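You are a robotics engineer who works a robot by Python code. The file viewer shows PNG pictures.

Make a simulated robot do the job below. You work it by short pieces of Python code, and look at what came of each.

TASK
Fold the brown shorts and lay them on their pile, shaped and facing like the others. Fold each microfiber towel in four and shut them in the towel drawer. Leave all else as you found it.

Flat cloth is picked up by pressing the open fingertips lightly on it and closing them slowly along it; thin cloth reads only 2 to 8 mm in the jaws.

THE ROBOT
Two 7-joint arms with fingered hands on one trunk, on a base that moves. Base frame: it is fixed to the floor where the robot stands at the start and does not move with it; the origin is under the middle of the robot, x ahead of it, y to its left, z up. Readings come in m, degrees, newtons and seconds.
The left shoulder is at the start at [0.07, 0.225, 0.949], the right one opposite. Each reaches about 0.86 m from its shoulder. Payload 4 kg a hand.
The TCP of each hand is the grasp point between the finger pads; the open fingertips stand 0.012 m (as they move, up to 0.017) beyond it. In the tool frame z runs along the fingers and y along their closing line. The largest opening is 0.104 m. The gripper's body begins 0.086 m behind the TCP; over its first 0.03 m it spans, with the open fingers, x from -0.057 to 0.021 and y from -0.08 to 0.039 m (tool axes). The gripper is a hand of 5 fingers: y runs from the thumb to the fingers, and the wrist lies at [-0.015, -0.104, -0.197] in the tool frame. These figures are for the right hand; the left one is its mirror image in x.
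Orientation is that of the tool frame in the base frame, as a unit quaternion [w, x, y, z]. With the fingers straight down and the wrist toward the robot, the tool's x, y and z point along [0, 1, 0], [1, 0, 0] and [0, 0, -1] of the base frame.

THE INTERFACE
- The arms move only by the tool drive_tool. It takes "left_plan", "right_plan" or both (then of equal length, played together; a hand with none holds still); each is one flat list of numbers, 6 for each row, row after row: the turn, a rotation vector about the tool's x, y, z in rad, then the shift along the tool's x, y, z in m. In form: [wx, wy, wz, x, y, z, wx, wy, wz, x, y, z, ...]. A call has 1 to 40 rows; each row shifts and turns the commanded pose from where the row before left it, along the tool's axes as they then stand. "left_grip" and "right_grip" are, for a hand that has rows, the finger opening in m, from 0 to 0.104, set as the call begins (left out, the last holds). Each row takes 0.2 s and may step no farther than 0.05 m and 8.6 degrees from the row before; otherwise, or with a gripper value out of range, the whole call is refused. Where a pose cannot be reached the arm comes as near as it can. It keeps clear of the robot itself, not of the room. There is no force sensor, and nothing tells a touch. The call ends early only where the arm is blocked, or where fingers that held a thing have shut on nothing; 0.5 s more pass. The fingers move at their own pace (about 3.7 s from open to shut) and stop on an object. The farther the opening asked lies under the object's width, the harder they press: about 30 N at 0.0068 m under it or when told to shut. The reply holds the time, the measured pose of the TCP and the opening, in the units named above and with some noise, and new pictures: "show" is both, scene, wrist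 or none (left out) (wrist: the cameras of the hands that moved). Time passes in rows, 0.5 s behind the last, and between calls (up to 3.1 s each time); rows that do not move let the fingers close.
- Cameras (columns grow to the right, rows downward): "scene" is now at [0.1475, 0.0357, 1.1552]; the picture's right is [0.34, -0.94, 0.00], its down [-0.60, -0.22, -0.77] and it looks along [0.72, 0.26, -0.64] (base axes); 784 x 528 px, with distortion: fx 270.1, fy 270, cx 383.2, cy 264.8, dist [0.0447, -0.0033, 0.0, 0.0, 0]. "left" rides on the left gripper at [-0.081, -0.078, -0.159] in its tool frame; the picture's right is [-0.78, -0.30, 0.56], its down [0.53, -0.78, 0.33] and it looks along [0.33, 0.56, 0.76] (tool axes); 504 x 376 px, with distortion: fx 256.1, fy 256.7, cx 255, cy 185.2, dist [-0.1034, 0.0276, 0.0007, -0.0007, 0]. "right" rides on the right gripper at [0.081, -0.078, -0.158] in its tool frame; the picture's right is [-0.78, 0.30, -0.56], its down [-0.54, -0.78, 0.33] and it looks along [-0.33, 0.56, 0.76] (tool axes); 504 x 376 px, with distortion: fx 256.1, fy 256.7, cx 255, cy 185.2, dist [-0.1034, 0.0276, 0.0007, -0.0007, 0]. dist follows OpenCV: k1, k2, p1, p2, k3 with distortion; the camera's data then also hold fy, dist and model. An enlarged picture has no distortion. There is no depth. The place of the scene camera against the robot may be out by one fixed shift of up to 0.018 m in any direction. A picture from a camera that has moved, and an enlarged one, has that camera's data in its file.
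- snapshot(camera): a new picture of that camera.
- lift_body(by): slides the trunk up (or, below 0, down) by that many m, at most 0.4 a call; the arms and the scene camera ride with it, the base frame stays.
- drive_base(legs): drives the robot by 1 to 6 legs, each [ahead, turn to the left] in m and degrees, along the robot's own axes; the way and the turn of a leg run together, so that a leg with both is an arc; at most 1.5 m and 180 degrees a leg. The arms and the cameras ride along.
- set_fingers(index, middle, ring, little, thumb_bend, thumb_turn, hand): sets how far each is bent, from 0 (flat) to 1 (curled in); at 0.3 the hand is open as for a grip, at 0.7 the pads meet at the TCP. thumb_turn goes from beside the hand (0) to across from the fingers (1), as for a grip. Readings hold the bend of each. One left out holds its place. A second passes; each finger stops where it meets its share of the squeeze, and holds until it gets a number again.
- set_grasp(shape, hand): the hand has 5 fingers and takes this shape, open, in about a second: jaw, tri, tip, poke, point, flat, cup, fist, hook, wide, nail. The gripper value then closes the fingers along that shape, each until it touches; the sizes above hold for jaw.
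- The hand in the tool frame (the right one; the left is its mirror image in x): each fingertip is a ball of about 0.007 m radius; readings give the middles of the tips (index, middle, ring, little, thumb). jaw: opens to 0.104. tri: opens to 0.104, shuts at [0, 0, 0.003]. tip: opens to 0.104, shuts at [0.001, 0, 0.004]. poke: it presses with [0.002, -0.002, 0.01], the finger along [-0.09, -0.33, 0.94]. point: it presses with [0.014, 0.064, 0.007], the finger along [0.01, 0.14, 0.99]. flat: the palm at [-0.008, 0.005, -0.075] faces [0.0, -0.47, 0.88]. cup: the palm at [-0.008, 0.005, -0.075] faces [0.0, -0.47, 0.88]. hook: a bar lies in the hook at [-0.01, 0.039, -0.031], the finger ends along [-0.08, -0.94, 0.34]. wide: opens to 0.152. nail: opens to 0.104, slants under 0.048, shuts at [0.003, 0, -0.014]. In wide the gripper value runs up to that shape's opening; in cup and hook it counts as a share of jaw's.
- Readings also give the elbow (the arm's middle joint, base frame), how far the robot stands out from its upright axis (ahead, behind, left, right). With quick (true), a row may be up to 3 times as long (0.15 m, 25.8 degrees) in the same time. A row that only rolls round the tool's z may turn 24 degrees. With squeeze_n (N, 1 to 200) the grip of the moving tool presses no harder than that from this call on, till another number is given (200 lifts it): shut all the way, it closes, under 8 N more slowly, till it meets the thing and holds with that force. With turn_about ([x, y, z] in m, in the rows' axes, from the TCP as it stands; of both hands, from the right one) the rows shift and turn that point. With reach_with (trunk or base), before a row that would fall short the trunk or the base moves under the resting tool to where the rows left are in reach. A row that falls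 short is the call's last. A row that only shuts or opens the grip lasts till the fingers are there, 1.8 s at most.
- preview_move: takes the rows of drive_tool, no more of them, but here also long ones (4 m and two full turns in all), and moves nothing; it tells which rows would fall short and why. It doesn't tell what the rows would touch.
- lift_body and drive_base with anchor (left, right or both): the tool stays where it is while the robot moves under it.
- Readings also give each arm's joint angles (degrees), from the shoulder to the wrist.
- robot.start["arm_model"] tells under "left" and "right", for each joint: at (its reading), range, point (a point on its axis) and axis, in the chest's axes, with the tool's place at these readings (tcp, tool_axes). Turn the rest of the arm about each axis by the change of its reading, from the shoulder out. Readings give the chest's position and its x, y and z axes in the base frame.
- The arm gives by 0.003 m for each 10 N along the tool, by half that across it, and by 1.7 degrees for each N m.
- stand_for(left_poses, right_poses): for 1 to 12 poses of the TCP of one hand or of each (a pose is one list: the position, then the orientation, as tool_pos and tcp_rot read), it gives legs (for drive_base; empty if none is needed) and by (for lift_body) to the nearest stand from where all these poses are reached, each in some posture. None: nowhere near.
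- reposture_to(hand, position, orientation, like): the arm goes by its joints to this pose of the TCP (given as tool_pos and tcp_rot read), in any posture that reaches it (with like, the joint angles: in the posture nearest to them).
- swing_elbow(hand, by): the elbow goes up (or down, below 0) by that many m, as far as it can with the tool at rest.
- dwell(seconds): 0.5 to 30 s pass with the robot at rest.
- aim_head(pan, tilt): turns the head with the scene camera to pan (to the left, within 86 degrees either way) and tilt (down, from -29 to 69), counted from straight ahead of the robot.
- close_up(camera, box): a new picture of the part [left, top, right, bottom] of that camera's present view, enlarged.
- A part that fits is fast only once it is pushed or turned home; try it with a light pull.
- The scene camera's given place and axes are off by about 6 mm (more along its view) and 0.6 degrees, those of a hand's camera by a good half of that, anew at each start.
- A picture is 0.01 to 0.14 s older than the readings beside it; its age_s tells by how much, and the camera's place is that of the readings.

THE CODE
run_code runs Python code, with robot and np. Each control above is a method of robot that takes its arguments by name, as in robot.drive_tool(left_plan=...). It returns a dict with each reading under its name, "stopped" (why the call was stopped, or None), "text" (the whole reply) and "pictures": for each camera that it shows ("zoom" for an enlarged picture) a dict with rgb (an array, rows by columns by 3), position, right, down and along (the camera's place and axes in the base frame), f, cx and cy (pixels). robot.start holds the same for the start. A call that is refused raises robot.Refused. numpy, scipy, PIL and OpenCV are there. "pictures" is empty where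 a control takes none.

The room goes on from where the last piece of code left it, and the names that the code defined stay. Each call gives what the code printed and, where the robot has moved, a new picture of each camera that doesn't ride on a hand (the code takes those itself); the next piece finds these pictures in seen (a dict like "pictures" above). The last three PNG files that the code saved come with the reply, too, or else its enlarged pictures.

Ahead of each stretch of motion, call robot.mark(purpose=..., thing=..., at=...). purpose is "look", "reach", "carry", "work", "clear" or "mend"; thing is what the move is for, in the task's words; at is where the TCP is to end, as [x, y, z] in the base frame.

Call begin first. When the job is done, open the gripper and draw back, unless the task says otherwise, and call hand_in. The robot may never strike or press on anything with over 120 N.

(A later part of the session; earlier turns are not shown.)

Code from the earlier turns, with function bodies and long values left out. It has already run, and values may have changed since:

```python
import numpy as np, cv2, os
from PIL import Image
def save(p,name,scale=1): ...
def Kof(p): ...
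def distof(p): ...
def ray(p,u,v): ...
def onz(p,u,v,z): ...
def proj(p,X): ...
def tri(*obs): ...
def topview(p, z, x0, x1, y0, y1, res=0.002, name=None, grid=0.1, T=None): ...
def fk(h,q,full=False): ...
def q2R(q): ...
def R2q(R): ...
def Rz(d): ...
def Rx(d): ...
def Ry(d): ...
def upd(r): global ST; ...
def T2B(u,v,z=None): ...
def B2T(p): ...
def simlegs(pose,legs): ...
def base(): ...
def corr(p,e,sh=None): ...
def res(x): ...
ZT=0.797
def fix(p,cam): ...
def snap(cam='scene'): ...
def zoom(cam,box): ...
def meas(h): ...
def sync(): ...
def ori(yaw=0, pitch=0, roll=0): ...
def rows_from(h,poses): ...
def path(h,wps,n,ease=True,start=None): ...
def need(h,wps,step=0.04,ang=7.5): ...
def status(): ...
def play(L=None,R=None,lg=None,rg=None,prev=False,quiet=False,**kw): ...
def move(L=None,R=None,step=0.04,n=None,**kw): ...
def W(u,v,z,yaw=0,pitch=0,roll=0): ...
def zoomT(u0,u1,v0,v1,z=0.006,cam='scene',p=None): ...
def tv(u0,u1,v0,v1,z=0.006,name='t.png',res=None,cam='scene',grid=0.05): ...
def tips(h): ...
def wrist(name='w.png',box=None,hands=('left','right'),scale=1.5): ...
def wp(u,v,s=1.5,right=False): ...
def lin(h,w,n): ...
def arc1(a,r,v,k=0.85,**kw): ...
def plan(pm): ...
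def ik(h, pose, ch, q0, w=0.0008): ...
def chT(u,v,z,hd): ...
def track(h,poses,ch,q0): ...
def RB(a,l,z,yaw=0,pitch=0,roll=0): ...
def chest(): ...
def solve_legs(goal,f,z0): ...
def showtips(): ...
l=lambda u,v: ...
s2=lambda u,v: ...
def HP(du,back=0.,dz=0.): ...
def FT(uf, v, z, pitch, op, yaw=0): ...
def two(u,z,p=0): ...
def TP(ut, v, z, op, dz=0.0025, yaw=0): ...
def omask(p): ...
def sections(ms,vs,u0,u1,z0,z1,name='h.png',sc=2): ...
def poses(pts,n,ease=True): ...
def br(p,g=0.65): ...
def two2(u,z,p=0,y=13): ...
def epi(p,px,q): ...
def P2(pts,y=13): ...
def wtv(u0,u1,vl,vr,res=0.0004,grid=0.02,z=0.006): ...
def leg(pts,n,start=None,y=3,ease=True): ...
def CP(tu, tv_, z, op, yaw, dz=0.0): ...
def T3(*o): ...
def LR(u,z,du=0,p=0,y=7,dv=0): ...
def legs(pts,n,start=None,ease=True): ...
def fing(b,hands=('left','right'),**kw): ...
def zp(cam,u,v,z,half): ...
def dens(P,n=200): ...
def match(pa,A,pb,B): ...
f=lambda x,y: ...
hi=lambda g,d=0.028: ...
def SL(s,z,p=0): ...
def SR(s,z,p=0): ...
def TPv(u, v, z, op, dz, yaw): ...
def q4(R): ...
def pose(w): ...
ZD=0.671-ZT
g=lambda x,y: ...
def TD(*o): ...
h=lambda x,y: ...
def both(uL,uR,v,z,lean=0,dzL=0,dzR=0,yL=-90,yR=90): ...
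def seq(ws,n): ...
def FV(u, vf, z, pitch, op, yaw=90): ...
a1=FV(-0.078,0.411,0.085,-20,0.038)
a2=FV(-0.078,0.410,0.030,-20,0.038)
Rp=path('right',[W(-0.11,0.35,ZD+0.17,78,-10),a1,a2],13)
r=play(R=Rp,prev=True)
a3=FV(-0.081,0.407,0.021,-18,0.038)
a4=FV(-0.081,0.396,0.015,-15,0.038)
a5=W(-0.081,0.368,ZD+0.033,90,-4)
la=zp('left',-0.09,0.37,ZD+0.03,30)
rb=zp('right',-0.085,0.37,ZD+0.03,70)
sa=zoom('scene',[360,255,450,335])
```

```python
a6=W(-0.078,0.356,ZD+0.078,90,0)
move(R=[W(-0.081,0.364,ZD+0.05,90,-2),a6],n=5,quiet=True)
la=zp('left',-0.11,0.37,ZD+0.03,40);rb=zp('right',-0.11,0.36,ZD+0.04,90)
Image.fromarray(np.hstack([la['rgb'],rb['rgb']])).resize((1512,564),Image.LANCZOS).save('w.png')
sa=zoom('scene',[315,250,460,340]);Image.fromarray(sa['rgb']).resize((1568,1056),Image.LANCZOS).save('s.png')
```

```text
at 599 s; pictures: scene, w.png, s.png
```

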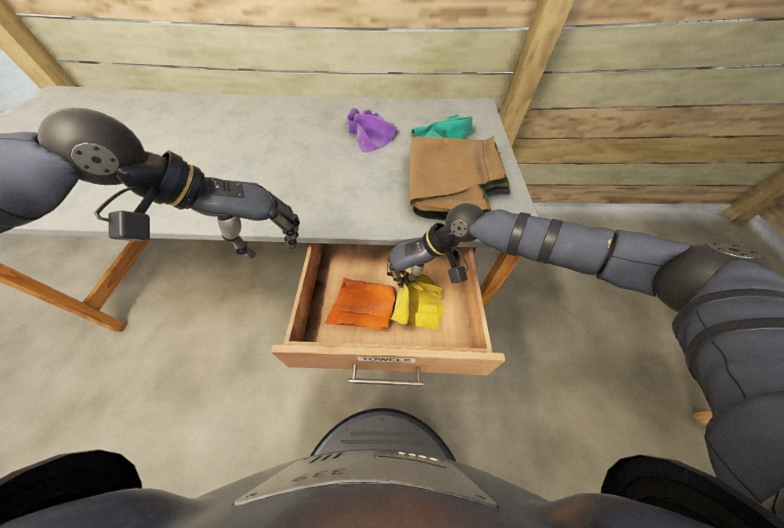

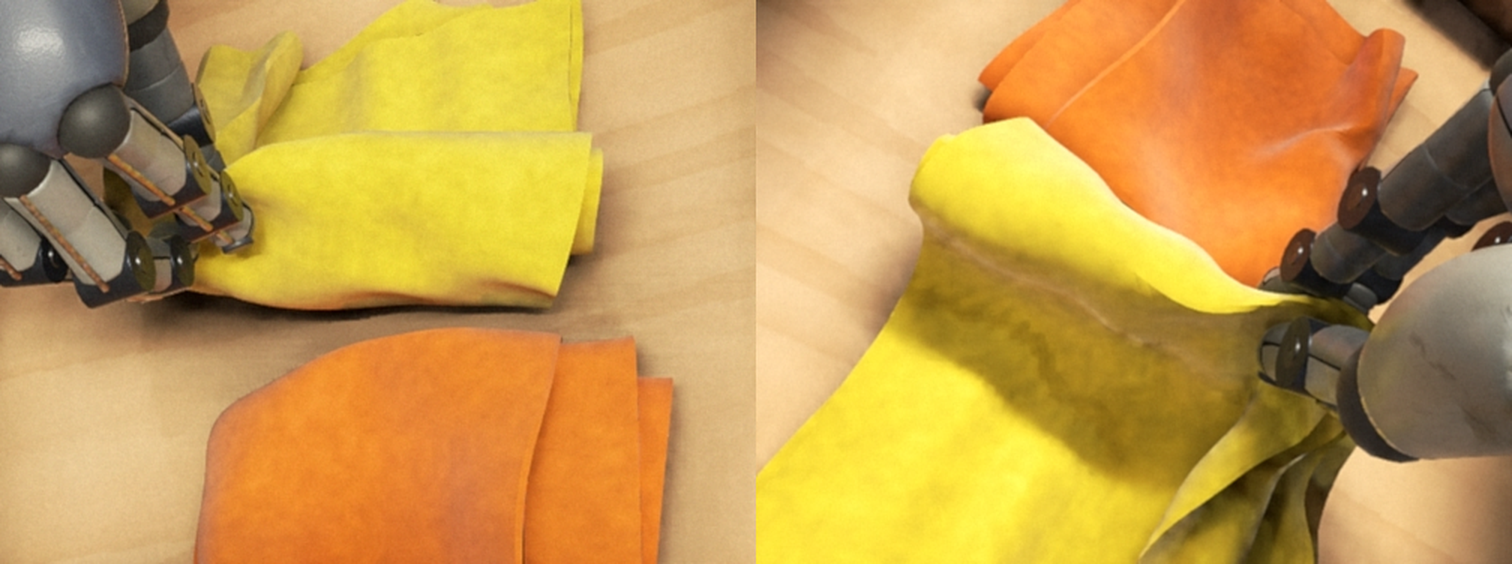

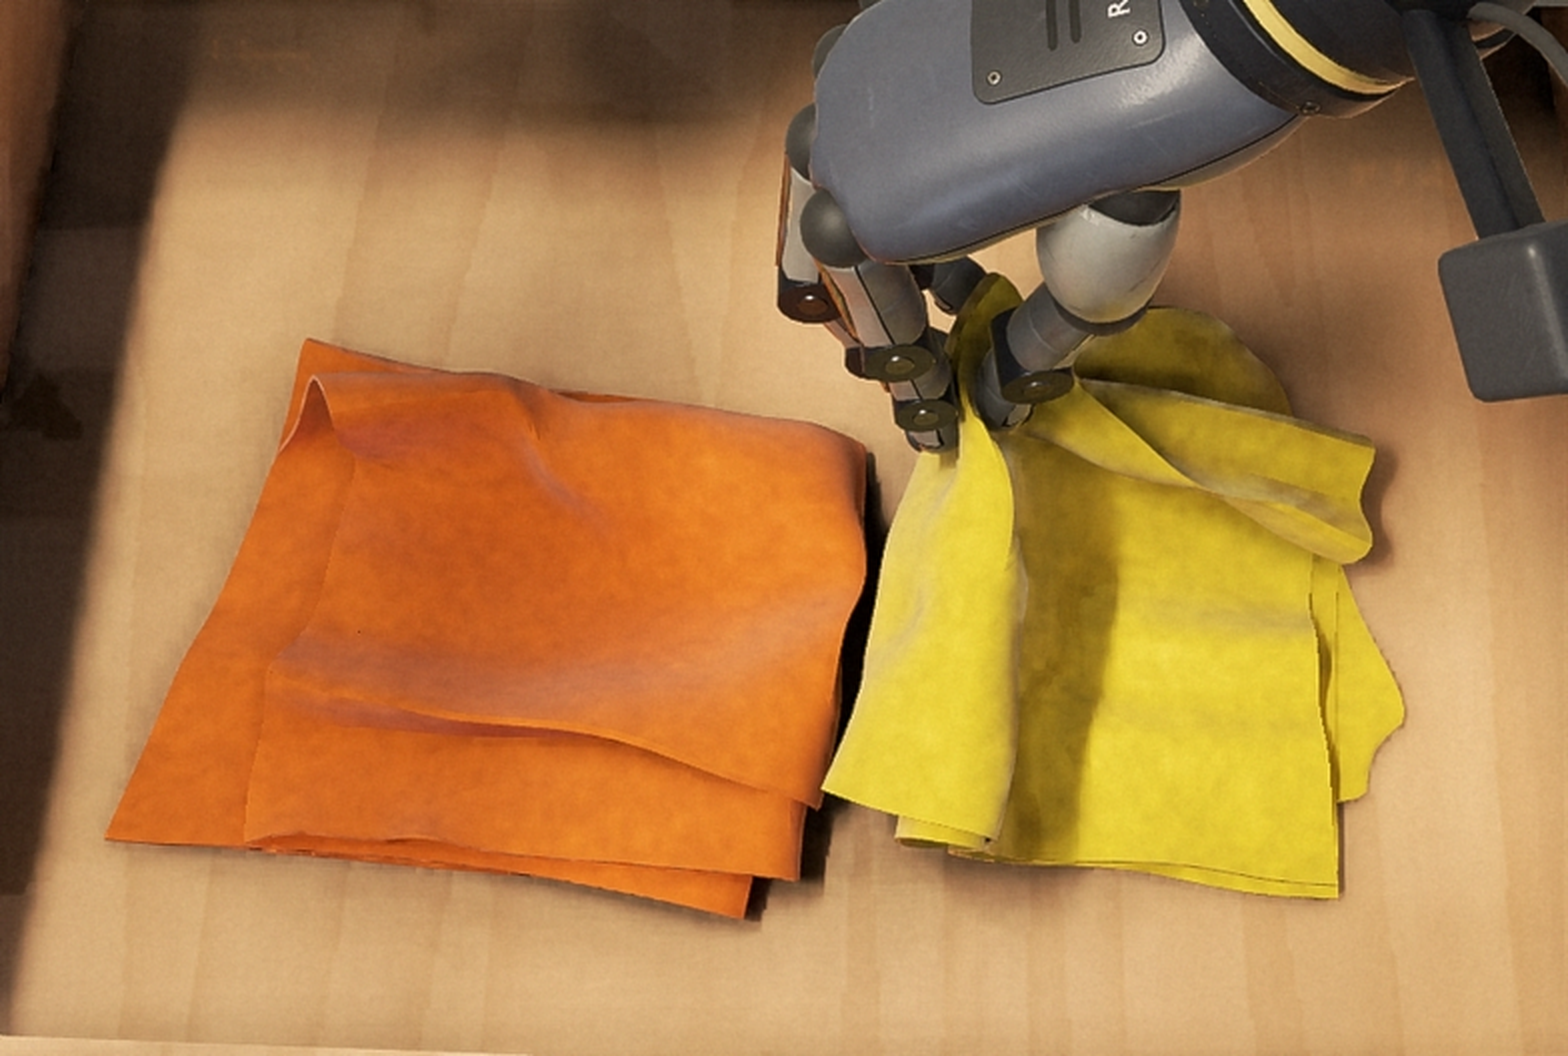

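```python
s2=zoom('scene',[380,295,425,332]);l2=zp('left',-0.15,0.365,ZD+0.03,18);r2=zp('right',-0.15,0.365,ZD+0.03,45)
Image.fromarray(s2['rgb']).save('s.png')
Image.fromarray(np.hstack([l2['rgb'],r2['rgb']])).resize((1512,564),Image.LANCZOS).save('w.png')
print('left side',TD((sa,*h(822,791)),(la,*g(557,297)),(rb,*f(1028,118))))
print('right side',TD((sa,*h(998,838)),(la,*g(590,134)),(rb,*f(912,195))))
```

```text
left side (array([-0.1601,  0.3863,  0.031 ]), array([0.0006, 0.0006, 0.0001]))
right side (array([-0.1731,  0.3471,  0.0405]), array([0.0011, 0.0009, 0.0012]))
at 599 s; pictures: s.png, w.png
```

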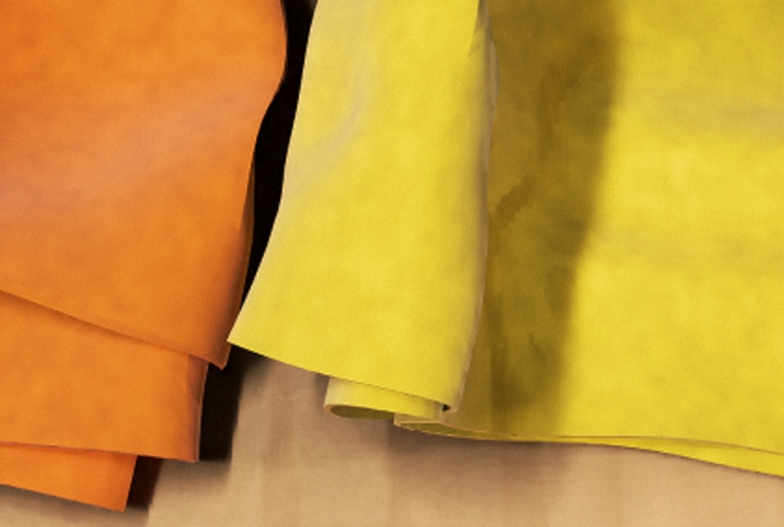

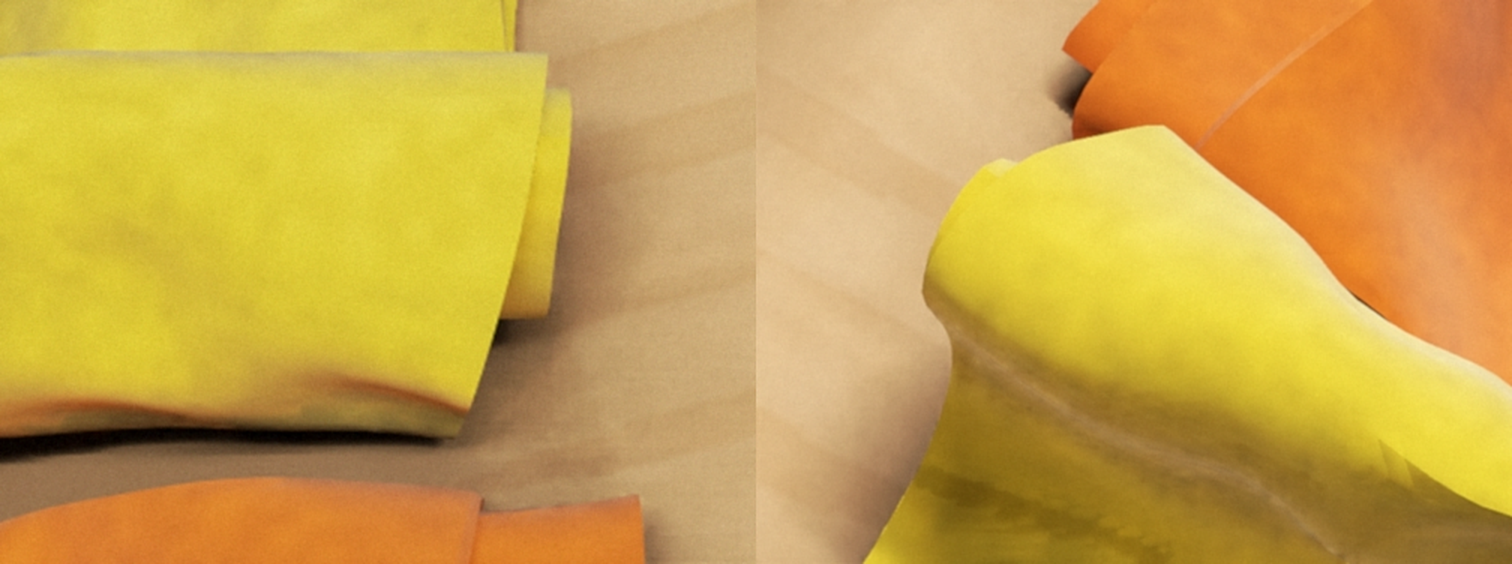

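```python
a7=W(-0.072,0.330,ZD+0.092,90,0)
b1=W(-0.168,0.365,ZD+0.115,-90,0,14)
Lp=path('left',[W(-0.17,0.47,ZD+0.20,-82,0,10),b1],12);Rp=path('right',[a7],7)+[a7]*5
r=play(Lp,Rp,prev=True)
if 'every row is in reach' in r['text']:
    robot.mark(purpose='mend',thing='yellow microfiber towel',at=[float(x) for x in W(-0.158,0.345,ZD+0.04)[0]])
    play(Lp,Rp,lg=0.052)
    sa=zoom('scene',[350,240,470,340]);Image.fromarray(sa['rgb']).resize((1176,792),Image.LANCZOS).save('s.png')
    la=zp('left',-0.15,0.345,ZD+0.04,70);rb=zp('right',-0.15,0.345,ZD+0.04,70)
    Image.fromarray(np.hstack([la['rgb'],rb['rgb']])).resize((1512,564),Image.LANCZOS).save('w.png')
```

```text
every row is in reach
left fingertips at the last pose, as now bent (base frame): [[0.441, 0.26, 0.781], [0.458, 0.262, 0.785], [0.473, 0.264, 0.792], [0.484, 0.263, 0.808], [0.437, 0.325, 0.783]]
right fingertips at the last pose, as now bent (base frame): [[0.533, 0.275, 0.758], [0.55, 0.278, 0.758], [0.567, 0.275, 0.763], [0.583, 0.28, 0.775], [0.542, 0.263, 0.759]]
left T [-0.168   0.3652  0.7861] err [0.     0.0002 0.0001] ang 0.3 open 0.0512 bend [0.5, 0.5, 0.5, 0.5, 0.51, 1.0] q [59.0, 30.0, -88.2, 117.4, 49.8, -52.1, -6.3] elb [-0.2472  0.7765  0.992 ]
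right T [-0.0727  0.3304  0.7624] err [-0.0007  0.0004 -0.0006] ang 0.2 open 0.0 bend [0.68, 0.7, 0.72, 0.72, 0.7, 1.0] q [63.7, 40.6, -86.2, 95.2, 93.5, -48.9, -43.3] elb [-0.2328 -0.0207  1.028 ]
t 602.2 stopped None base [-0.556   0.3909  1.1433] hdg 2.2
at 602 s; pictures: scene, s.png, w.png
```

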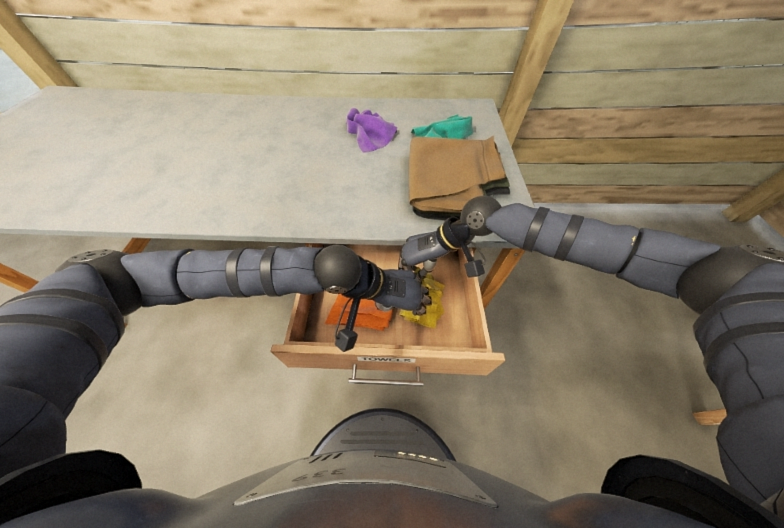

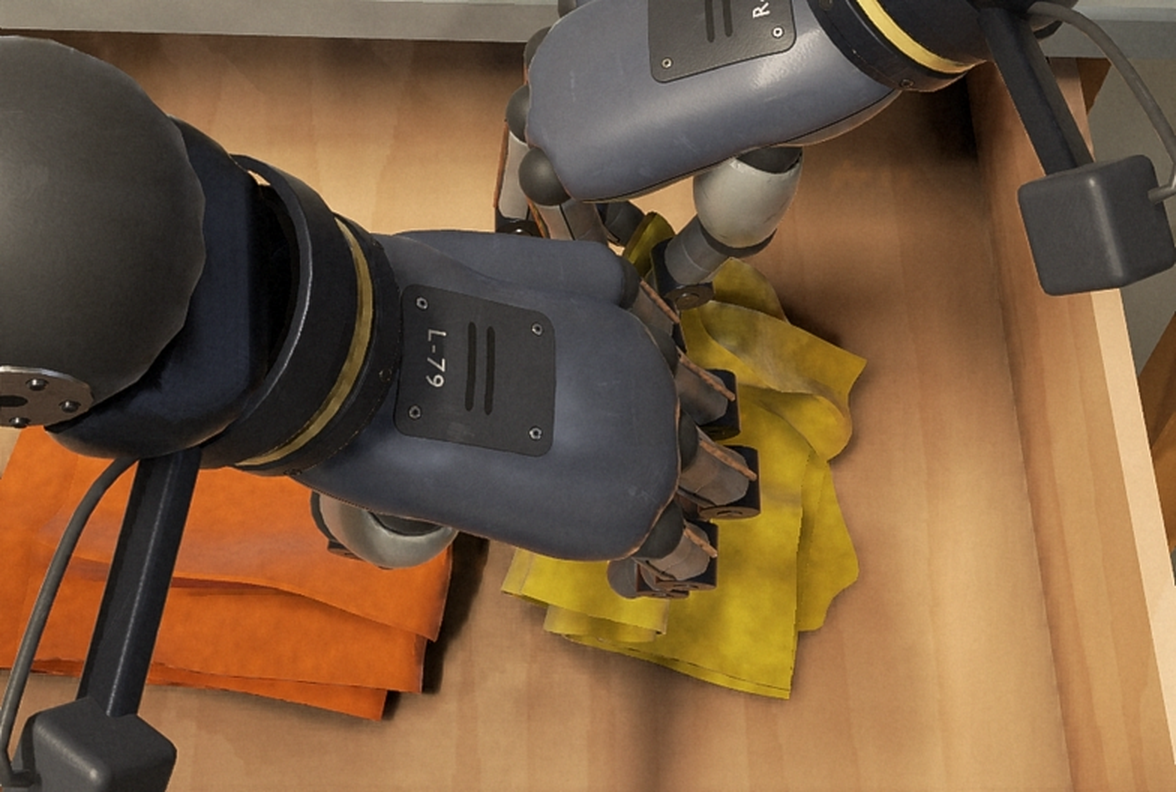

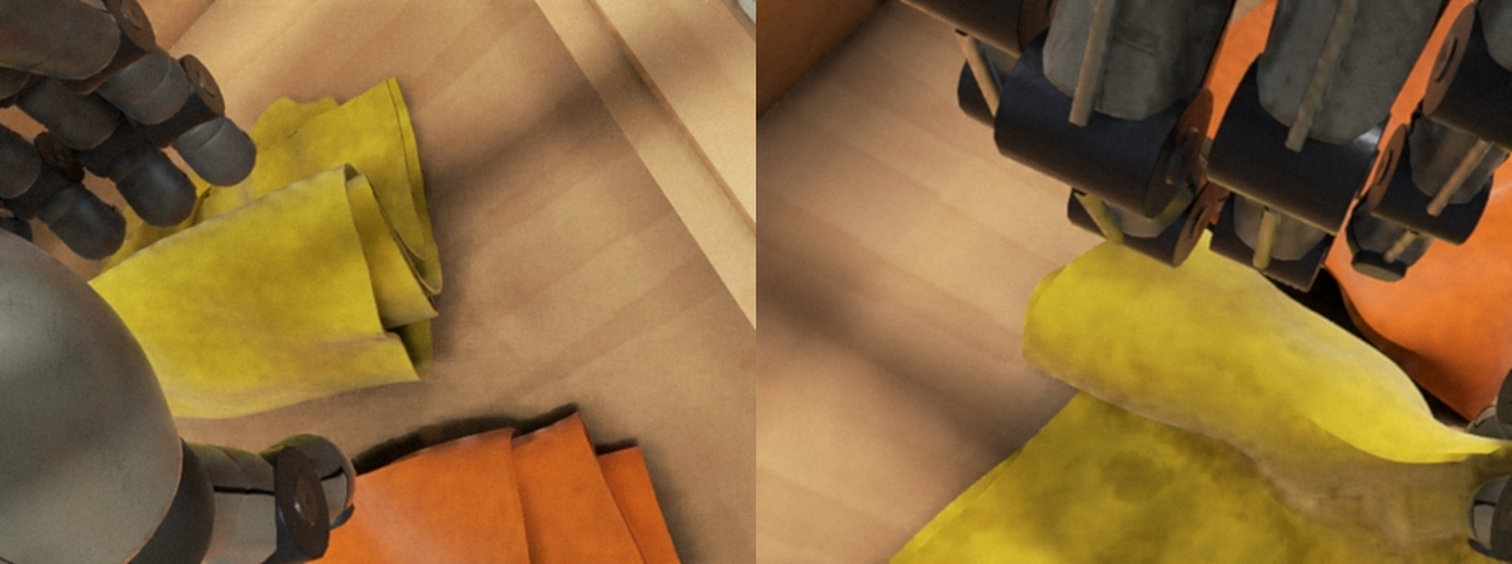

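```python
print('outer left',TD((sa,*g(502,590)),(la,*g(420,380))))
print('outer crest',TD((sa,*g(666,632)),(la,*g(347,165))))
print('inner crest',TD((sa,*g(655,641)),(la,*g(362,175))))
print('inner left',TD((sa,*g(545,628)),(la,*g(438,318))))
print('top end',TD((sa,*g(790,697)),(la,*g(395,79))))
print('outer left far',TD((sa,*g(517,548)),(la,*g(330,396))))
```

```text
outer left (array([-0.1411,  0.3677,  0.0212]), array([0.0019, 0.0019]))
outer crest (array([-0.1654,  0.3194,  0.05  ]), array([0.0019, 0.0019]))
inner crest (array([-0.1665,  0.3224,  0.0463]), array([0.0022, 0.0022]))
inner left (array([-0.1497,  0.3534,  0.0133]), array([0.0019, 0.0019]))
top end (array([-0.1637,  0.2745, -0.0009]), array([0.0015, 0.0015]))
outer left far (array([-0.1383,  0.3671,  0.0524]), array([0.0057, 0.0057]))
at 602 s; pictures: none, as the robot has not moved
```

```python
def THL(u,v,z,op,yaw,pitch,roll):
    R=ori(yaw,pitch,roll);t=R@np.array([0,-(op+0.015)/2,0.003]);return (T2B(u,v,ZT+ZD+z+0.007)-t,R)
b2=THL(-0.134,0.378,0.012,0.06,-104,13,18)
print(B2T(b2[0])-[0,0,ZT+ZD])
b2h=(b2[0]-b2[1][:,2]*0.0+np.array(T2B(-0.014,0,0.05))-np.array(T2B(0,0,0)),b2[1])
Lp=path('left',[b2h,b2],9)
r=play(Lp,prev=True)
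if 'every row is in reach' in r['text']:
    play(Lp,lg=0.06)
    print(np.array([B2T(t) for t in tips('left')])-[0,0,ZT+ZD+.007])
    sa=zoom('scene',[350,240,470,340]);Image.fromarray(sa['rgb']).resize((1176,792),Image.LANCZOS).save('s.png')
    la=zp('left',-0.14,0.345,ZD+0.03,80);rb=zp('right',-0.14,0.345,ZD+0.04,70)
    Image.fromarray(np.hstack([la['rgb'],rb['rgb']])).resize((1512,564),Image.LANCZOS).save('w.png')
```

```text
[-0.1436  0.3434  0.0302]
every row is in reach
left fingertips at the last pose, as now bent (base frame): [[0.461, 0.241, 0.703], [0.477, 0.241, 0.709], [0.492, 0.242, 0.717], [0.502, 0.241, 0.733], [0.473, 0.306, 0.691]]
left T [-0.144   0.3438  0.7008] err [-0.0004  0.0004 -0.0004] ang 0.1 open 0.0592 bend [0.47, 0.47, 0.47, 0.47, 0.47, 1.0] q [55.9, 28.6, -97.5, 96.2, 84.4, -21.8, -56.7] elb [-0.2544  0.7685  0.974 ]
right T [-0.0723  0.3303  0.7625] err [-0.0003  0.0003 -0.0005] ang 0.1 open 0.0 bend [0.68, 0.7, 0.72, 0.72, 0.7, 1.0] q [63.7, 40.6, -86.1, 95.0, 93.6, -48.9, -43.5] elb [-0.2328 -0.0207  1.028 ]
t 604.4 stopped None base [-0.556   0.391   1.1439] hdg 2.2
[[-0.1573  0.3088  0.025 ]
 [-0.1403  0.3068  0.0303]
 [-0.1264  0.3038  0.0392]
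 [-0.1175  0.3024  0.0558]
 [-0.1347  0.3793  0.0109]]
at 605 s; pictures: scene, s.png, w.png
```

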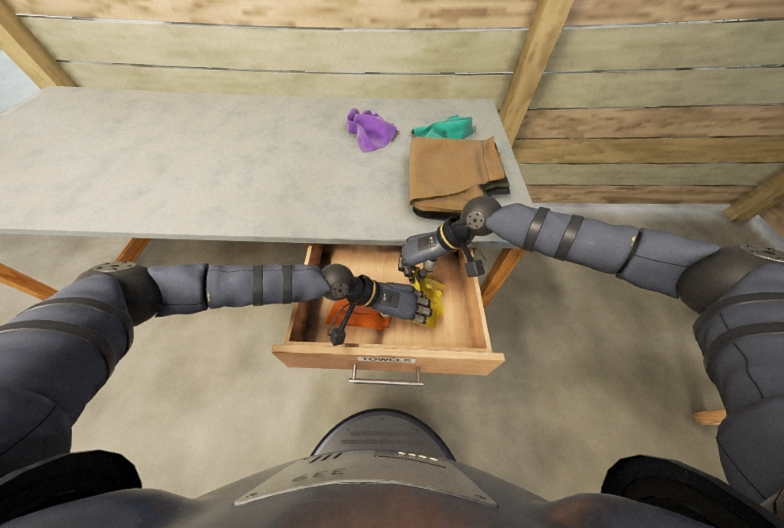

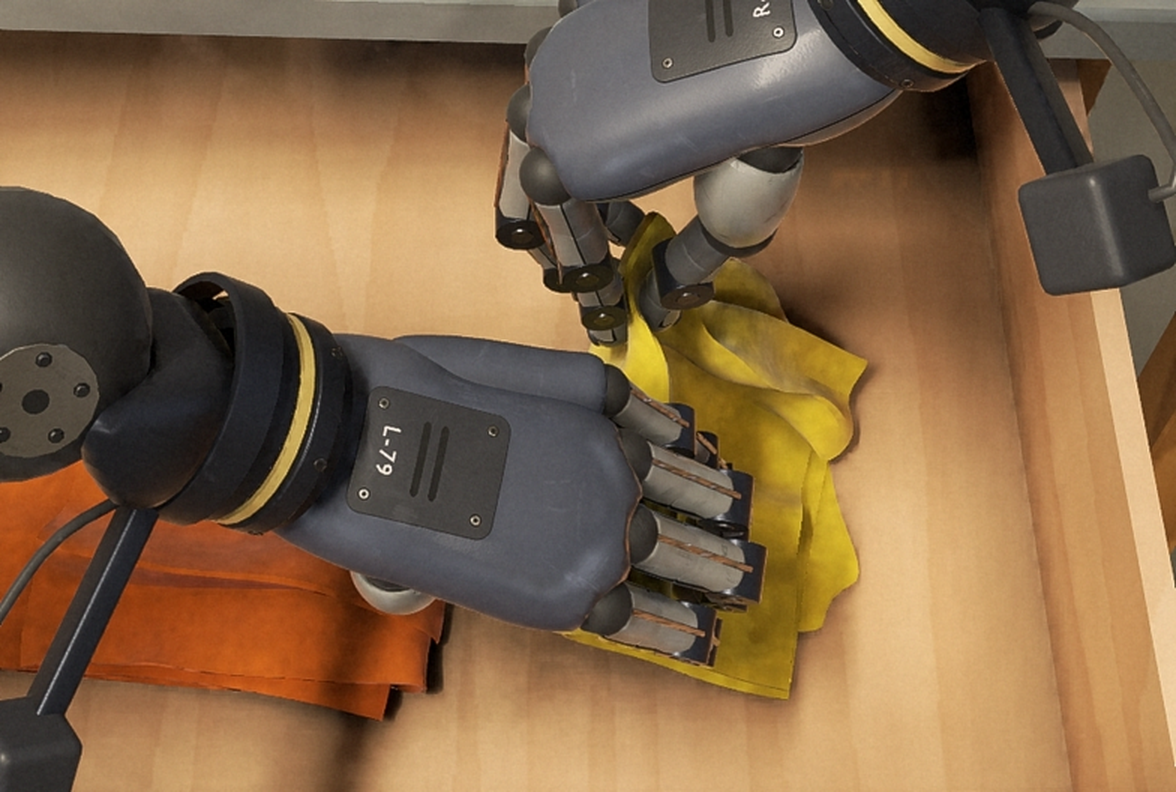

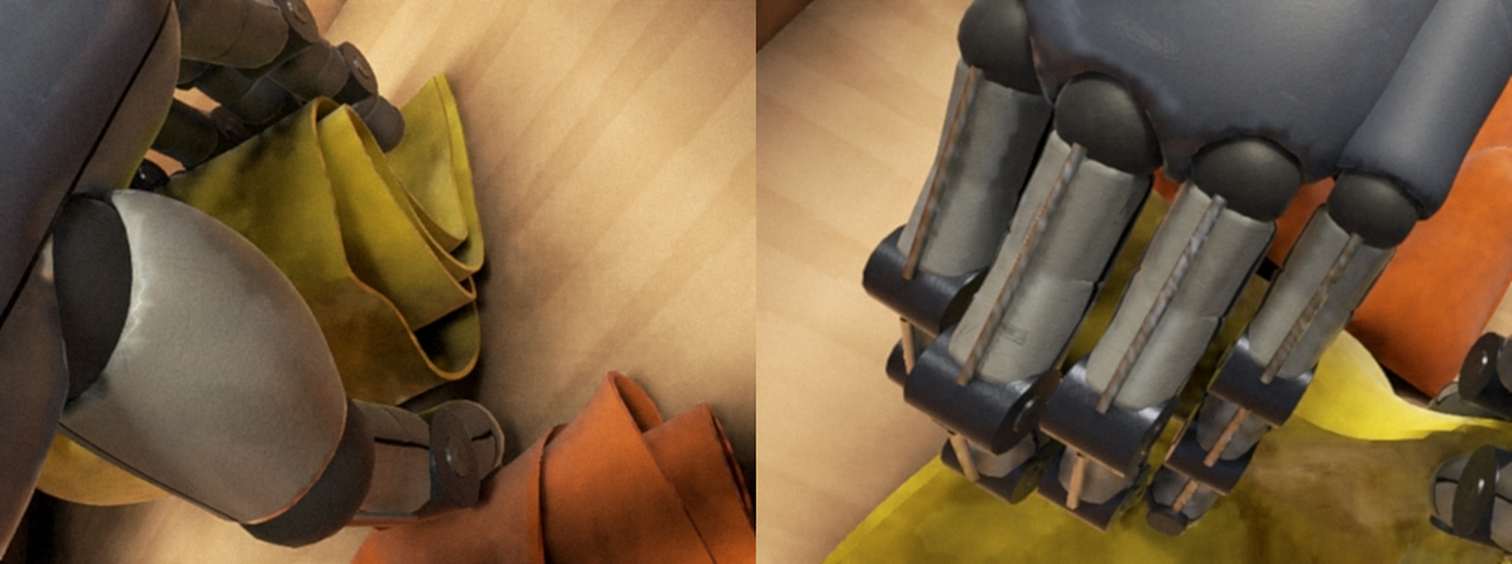

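```python
b3=W(-0.140,0.342,ZD+0.032,-100,9,18)
play(lin('left',b3,5)+[b3]*6,lg=0.002)
print(np.array([B2T(t) for t in tips('left')])-[0,0,ZT+ZD+.007])
sa=zoom('scene',[350,240,470,340]);Image.fromarray(sa['rgb']).resize((1176,792),Image.LANCZOS).save('s.png')
la=zp('left',-0.14,0.345,ZD+0.03,80);rb=zp('right',-0.14,0.345,ZD+0.04,70)
Image.fromarray(np.hstack([la['rgb'],rb['rgb']])).resize((1512,564),Image.LANCZOS).save('w.png')
```

```text
left T [-0.1395  0.3419  0.7032] err [ 0.0005 -0.0001  0.0002] ang 0.1 open 0.0 bend [0.68, 0.7, 0.71, 0.71, 0.7, 1.0] q [55.2, 27.5, -95.6, 98.5, 64.9, -26.3, -36.4] elb [-0.2542  0.7634  0.97  ]
right T [-0.0724  0.3305  0.7625] err [-0.0004  0.0005 -0.0005] ang 0.1 open 0.0 bend [0.68, 0.7, 0.72, 0.72, 0.7, 1.0] q [63.7, 40.5, -86.1, 95.0, 93.6, -48.8, -43.4] elb [-0.2328 -0.0207  1.028 ]
t 607.2 stopped None base [-0.5561  0.391   1.1439] hdg 2.2
[[-0.1437  0.3368  0.0195]
 [-0.1284  0.3361  0.0251]
 [-0.1129  0.3375  0.0325]
 [-0.1034  0.3364  0.0489]
 [-0.137   0.3499  0.0191]]
at 608 s; pictures: scene, s.png, w.png
```

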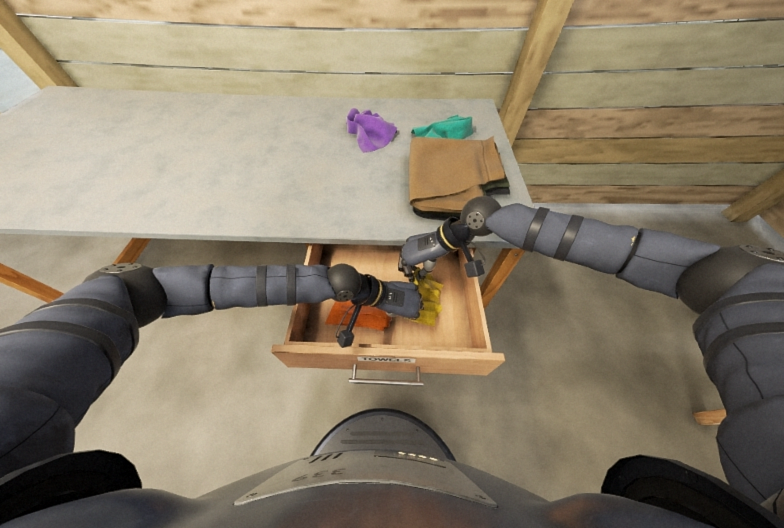

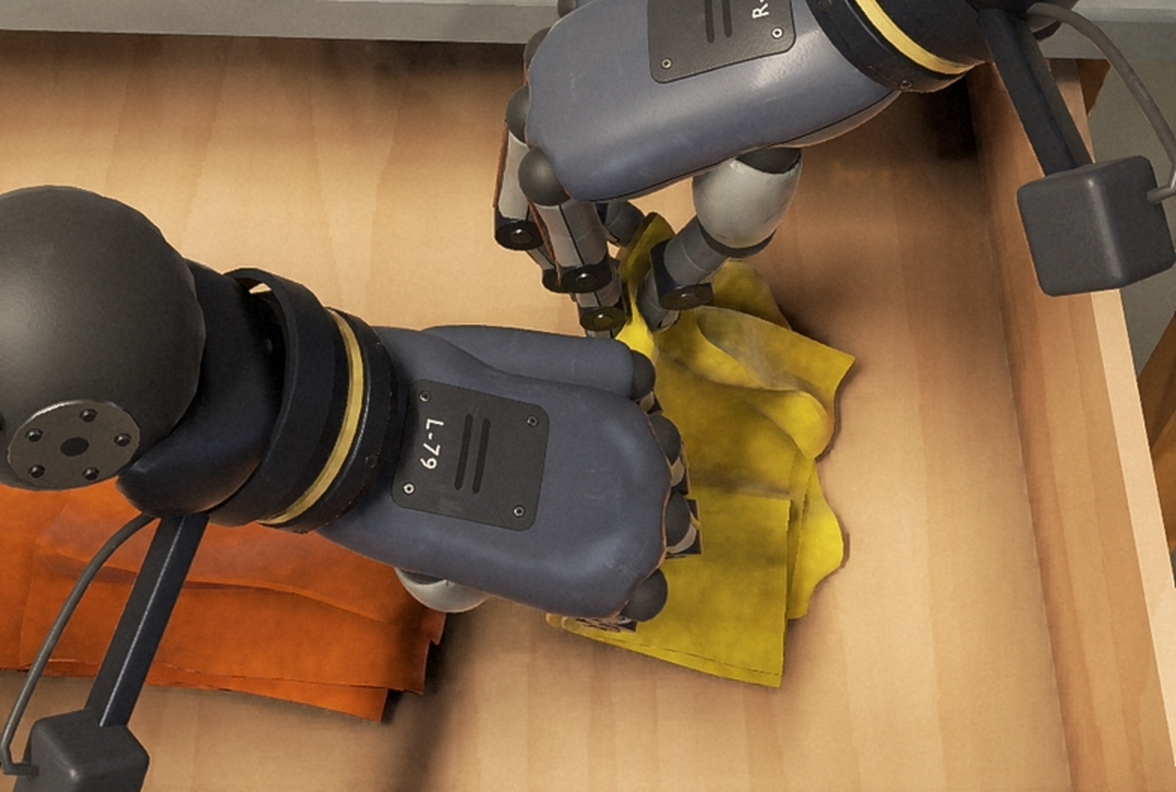

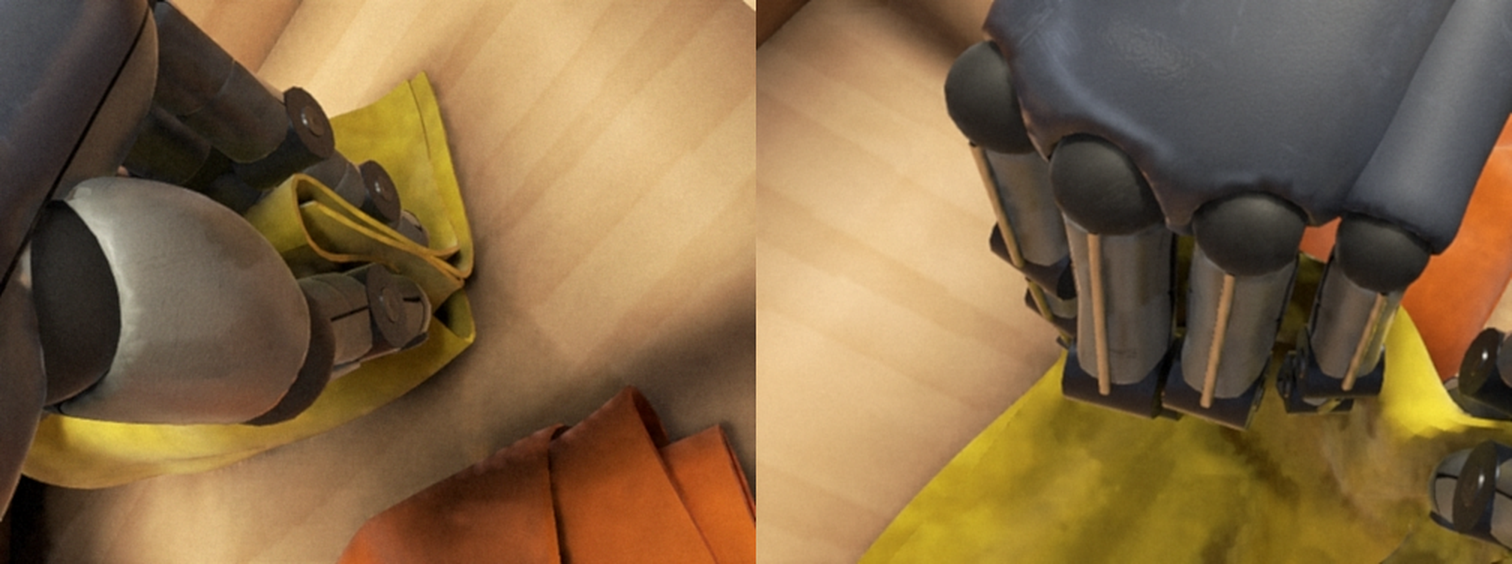

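```python
Lw=[W(-0.152,0.31,ZD+0.09,-96,4,15),W(-0.160,0.265,ZD+0.168,-92,0,12)];Rw=[W(-0.072,0.305,ZD+0.125,90),W(-0.072,0.265,ZD+0.18,90)]
Lp,Rp=path('left',Lw,11),path('right',Rw,11)
print(np.round([np.linalg.norm(a[0]-b[0]) for a,b in zip(Lp,Rp)],3))
r=play(Lp,Rp,prev=True)
if 'every row is in reach' in r['text']:
    robot.mark(purpose='mend',thing='yellow microfiber towel',at=[float(x) for x in Rw[-1][0]])
    play(Lp,Rp)
    sa=zoom('scene',[390,230,510,340]);Image.fromarray(sa['rgb']).resize((1176,792),Image.LANCZOS).save('s.png')
    la=zp('left',-0.12,0.265,ZD+0.10,95);rb=zp('right',-0.115,0.265,ZD+0.10,95)
    Image.fromarray(np.hstack([la['rgb'],rb['rgb']])).resize((1512,564),Image.LANCZOS).save('w.png')
```

```text
[0.091 0.091 0.091 0.09  0.089 0.089 0.088 0.088 0.088 0.089 0.089]
every row is in reach
left fingertips at the last pose, as now bent (base frame): [[0.459, 0.188, 0.833], [0.477, 0.194, 0.837], [0.491, 0.197, 0.844], [0.503, 0.197, 0.86], [0.463, 0.202, 0.836]]
right fingertips at the last pose, as now bent (base frame): [[0.542, 0.211, 0.846], [0.559, 0.214, 0.846], [0.577, 0.211, 0.851], [0.592, 0.215, 0.863], [0.551, 0.199, 0.847]]
left T [-0.1588  0.2654  0.8385] err [ 0.0012  0.0004 -0.0005] ang 0.3 open 0.0 bend [0.67, 0.7, 0.71, 0.71, 0.7, 1.0] q [65.8, 12.2, -85.3, 106.6, 57.6, -58.3, -3.7] elb [-0.1984  0.6806  1.01  ]
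right T [-0.0733  0.2657  0.8522] err [-0.0013  0.0007  0.0012] ang 0.4 open 0.0 bend [0.68, 0.7, 0.72, 0.72, 0.7, 1.0] q [70.6, 52.3, -81.0, 102.9, 103.0, -58.3, -45.8] elb [-0.2614 -0.0721  1.074 ]
t 610.2 stopped None base [-0.556   0.3907  1.1428] hdg 2.2
at 611 s; pictures: scene, s.png, w.png
```

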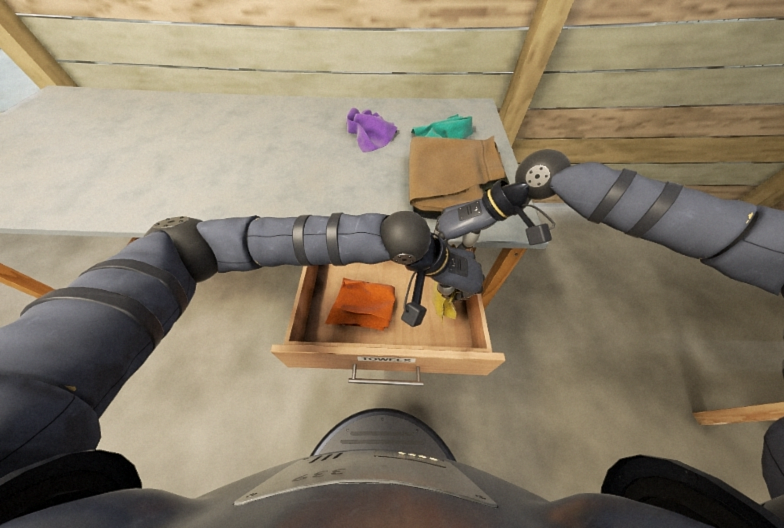

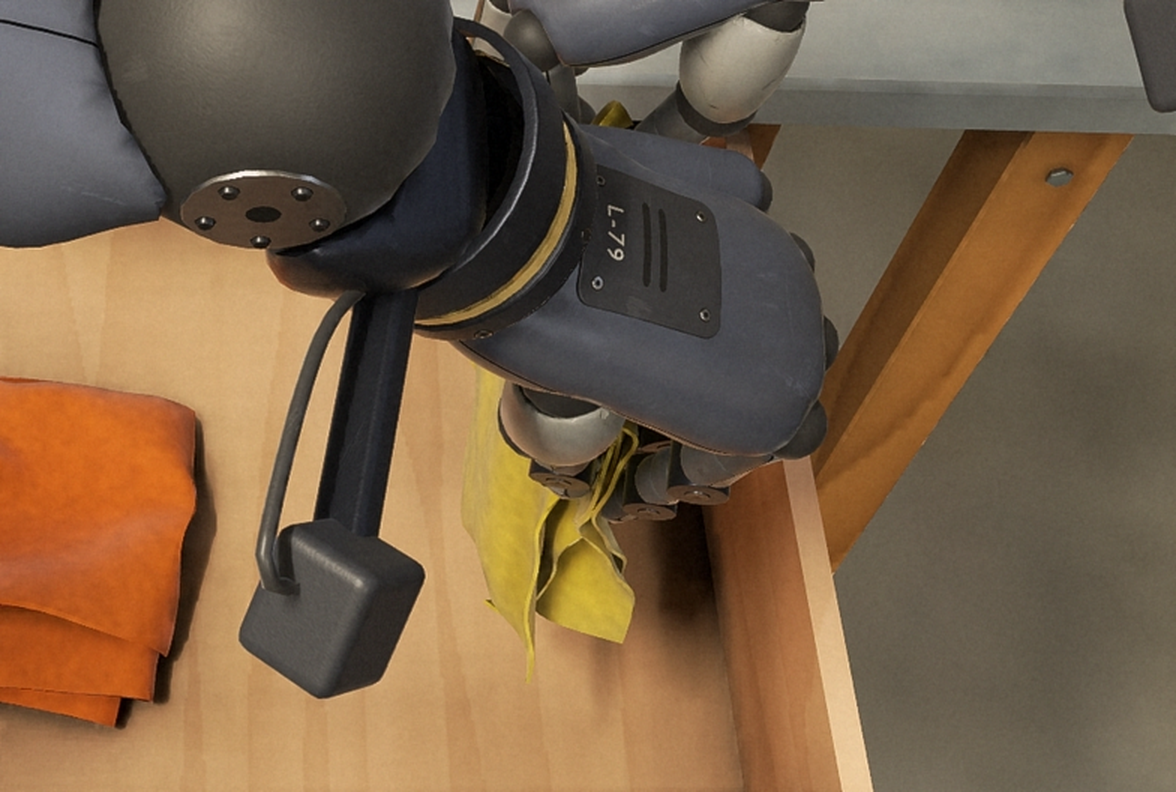

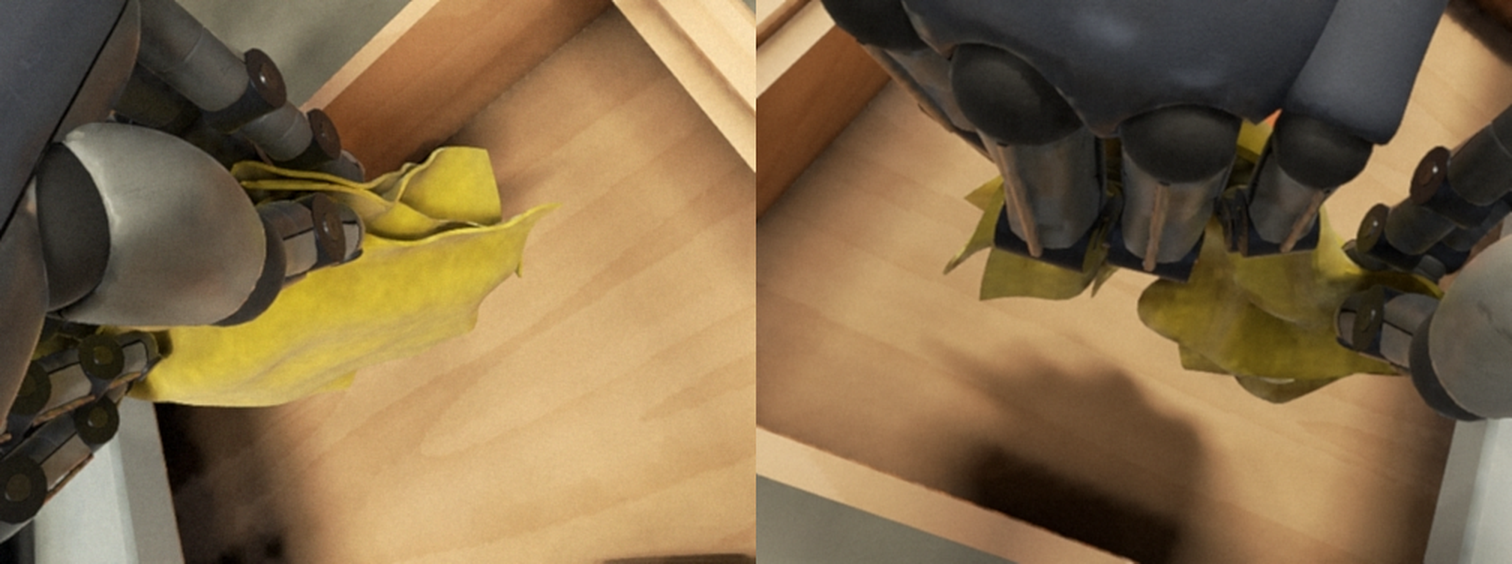

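```python
l1=zp('left',-0.07,0.27,ZD+0.05,45);l2=zp('left',-0.15,0.26,ZD+0.05,45)
Image.fromarray(np.hstack([br(l1,0.7) if 0 else l1['rgb'],l2['rgb']])).resize((1512,564),Image.LANCZOS).save('w.png')
r1=zp('right',-0.07,0.26,ZD+0.06,42);r2=zp('right',-0.16,0.26,ZD+0.06,42)
G=lambda p:(255*(p['rgb']/255.)**0.7).astype(np.uint8)
Image.fromarray(np.hstack([G(r2),G(r1)])).resize((1512,564),Image.LANCZOS).save('t.png')
s2=zoom('scene',[420,280,470,325]);Image.fromarray(s2['rgb']).save('s.png')
```

```text
at 611 s; pictures: w.png, t.png, s.png
```

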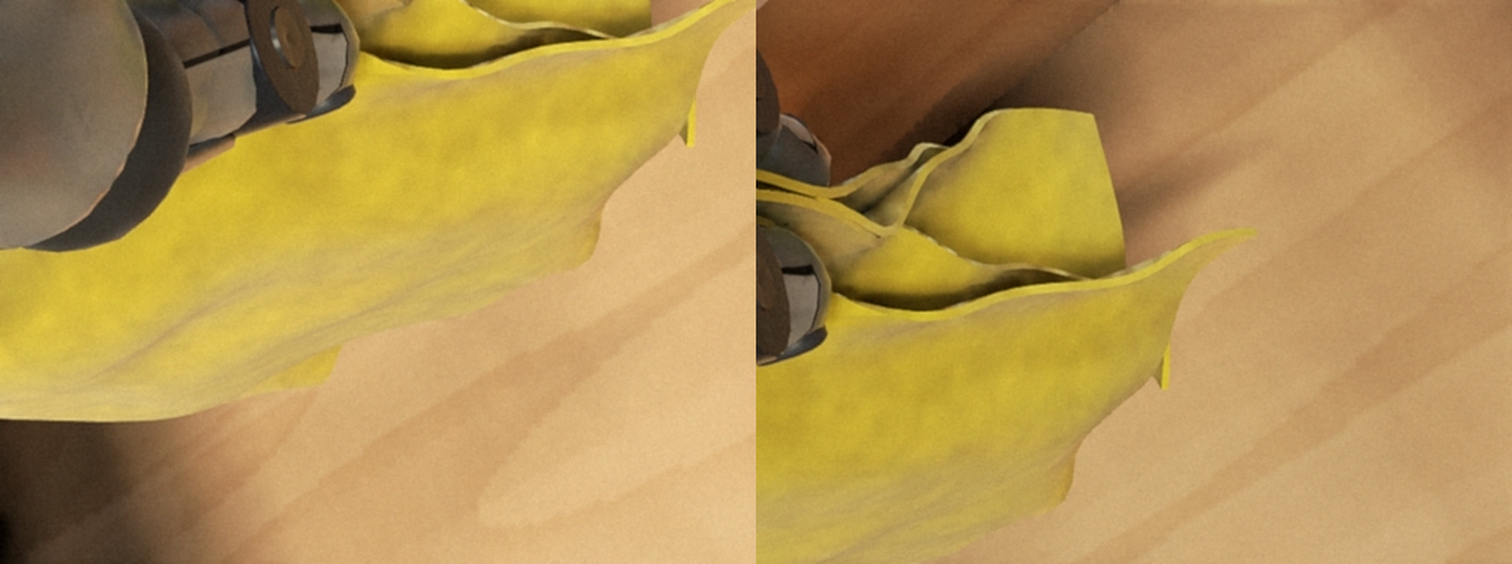

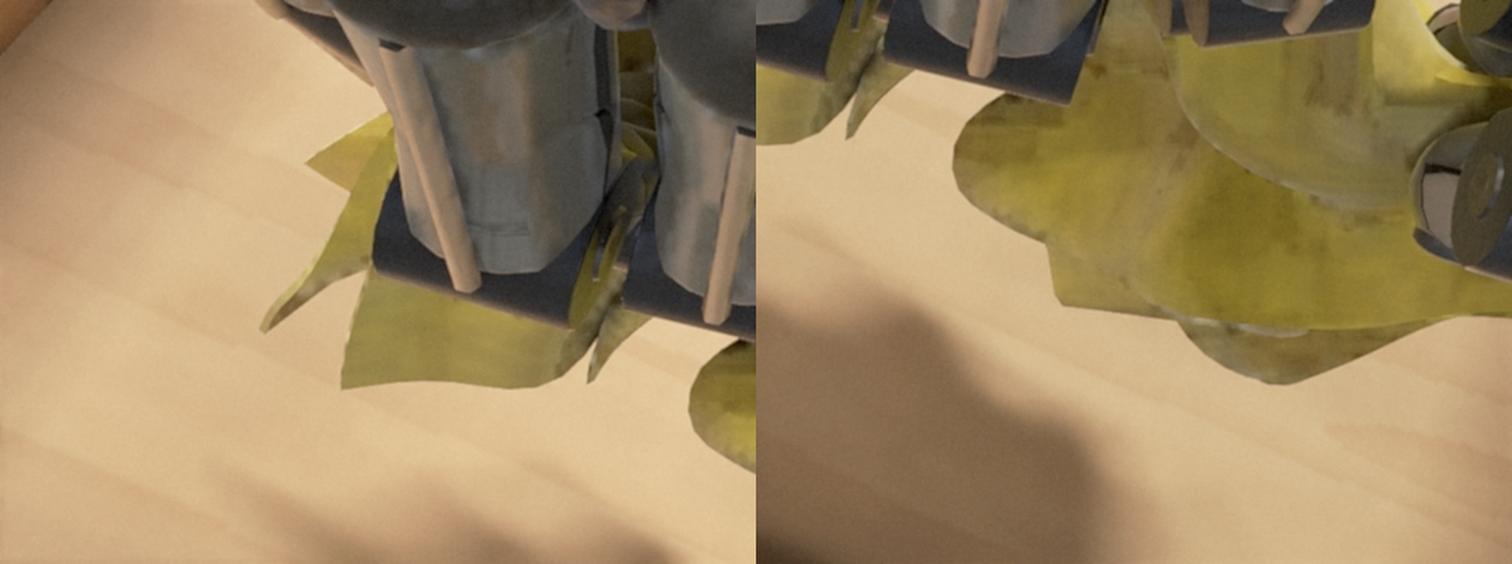

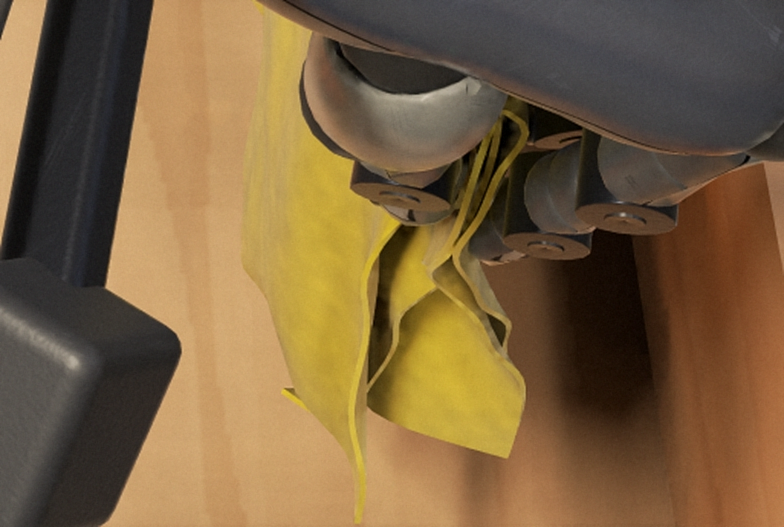

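```python
print('lower outer near',TD((s2,360,522),(l2,*f(1254,232)),(r2,*g(262,331))))
print('lower inner near',TD((s2,283,388),(l2,*f(1165,388)),(r2,*g(305,163))))
print('upper inner near',TD((s2,508,457),(l2,*f(1092,114)),(r2,*g(342,388))))
print('lower mid',TD((s2,245,265),(l2,*f(1062,503))))
print('lower far',TD((l1,*g(328,385)),(r1,*f(1280,383))),TD((l1,*g(328,385)),(r1,*f(1058,303))))
print('upper outer near',TD((s2,508,345),(r2,*g(589,381))),TD((l2,*f(935,145)),(r2,*g(589,381))))
```

```text
lower outer near (array([-0.1682,  0.2571,  0.0229]), array([0.0056, 0.0028, 0.008 ]))
lower inner near (array([-0.1669,  0.2798,  0.0757]), array([0.0083, 0.0112, 0.0194]))
upper inner near (array([-0.1617,  0.2384,  0.0578]), array([0.0031, 0.0037, 0.0056]))
lower mid (array([-0.1258,  0.29  ,  0.0617]), array([0.0016, 0.0016]))
lower far (array([-0.0145,  0.2699,  0.0055]), array([0.0036, 0.0036])) (array([-0.0655,  0.2693,  0.0488]), array([0.0205, 0.0205]))
upper outer near (array([-0.137 ,  0.2471,  0.0737]), array([0.0129, 0.0129])) (array([-0.1392,  0.2437,  0.0943]), array([0.012, 0.012]))
at 611 s; pictures: none, as the robot has not moved
```

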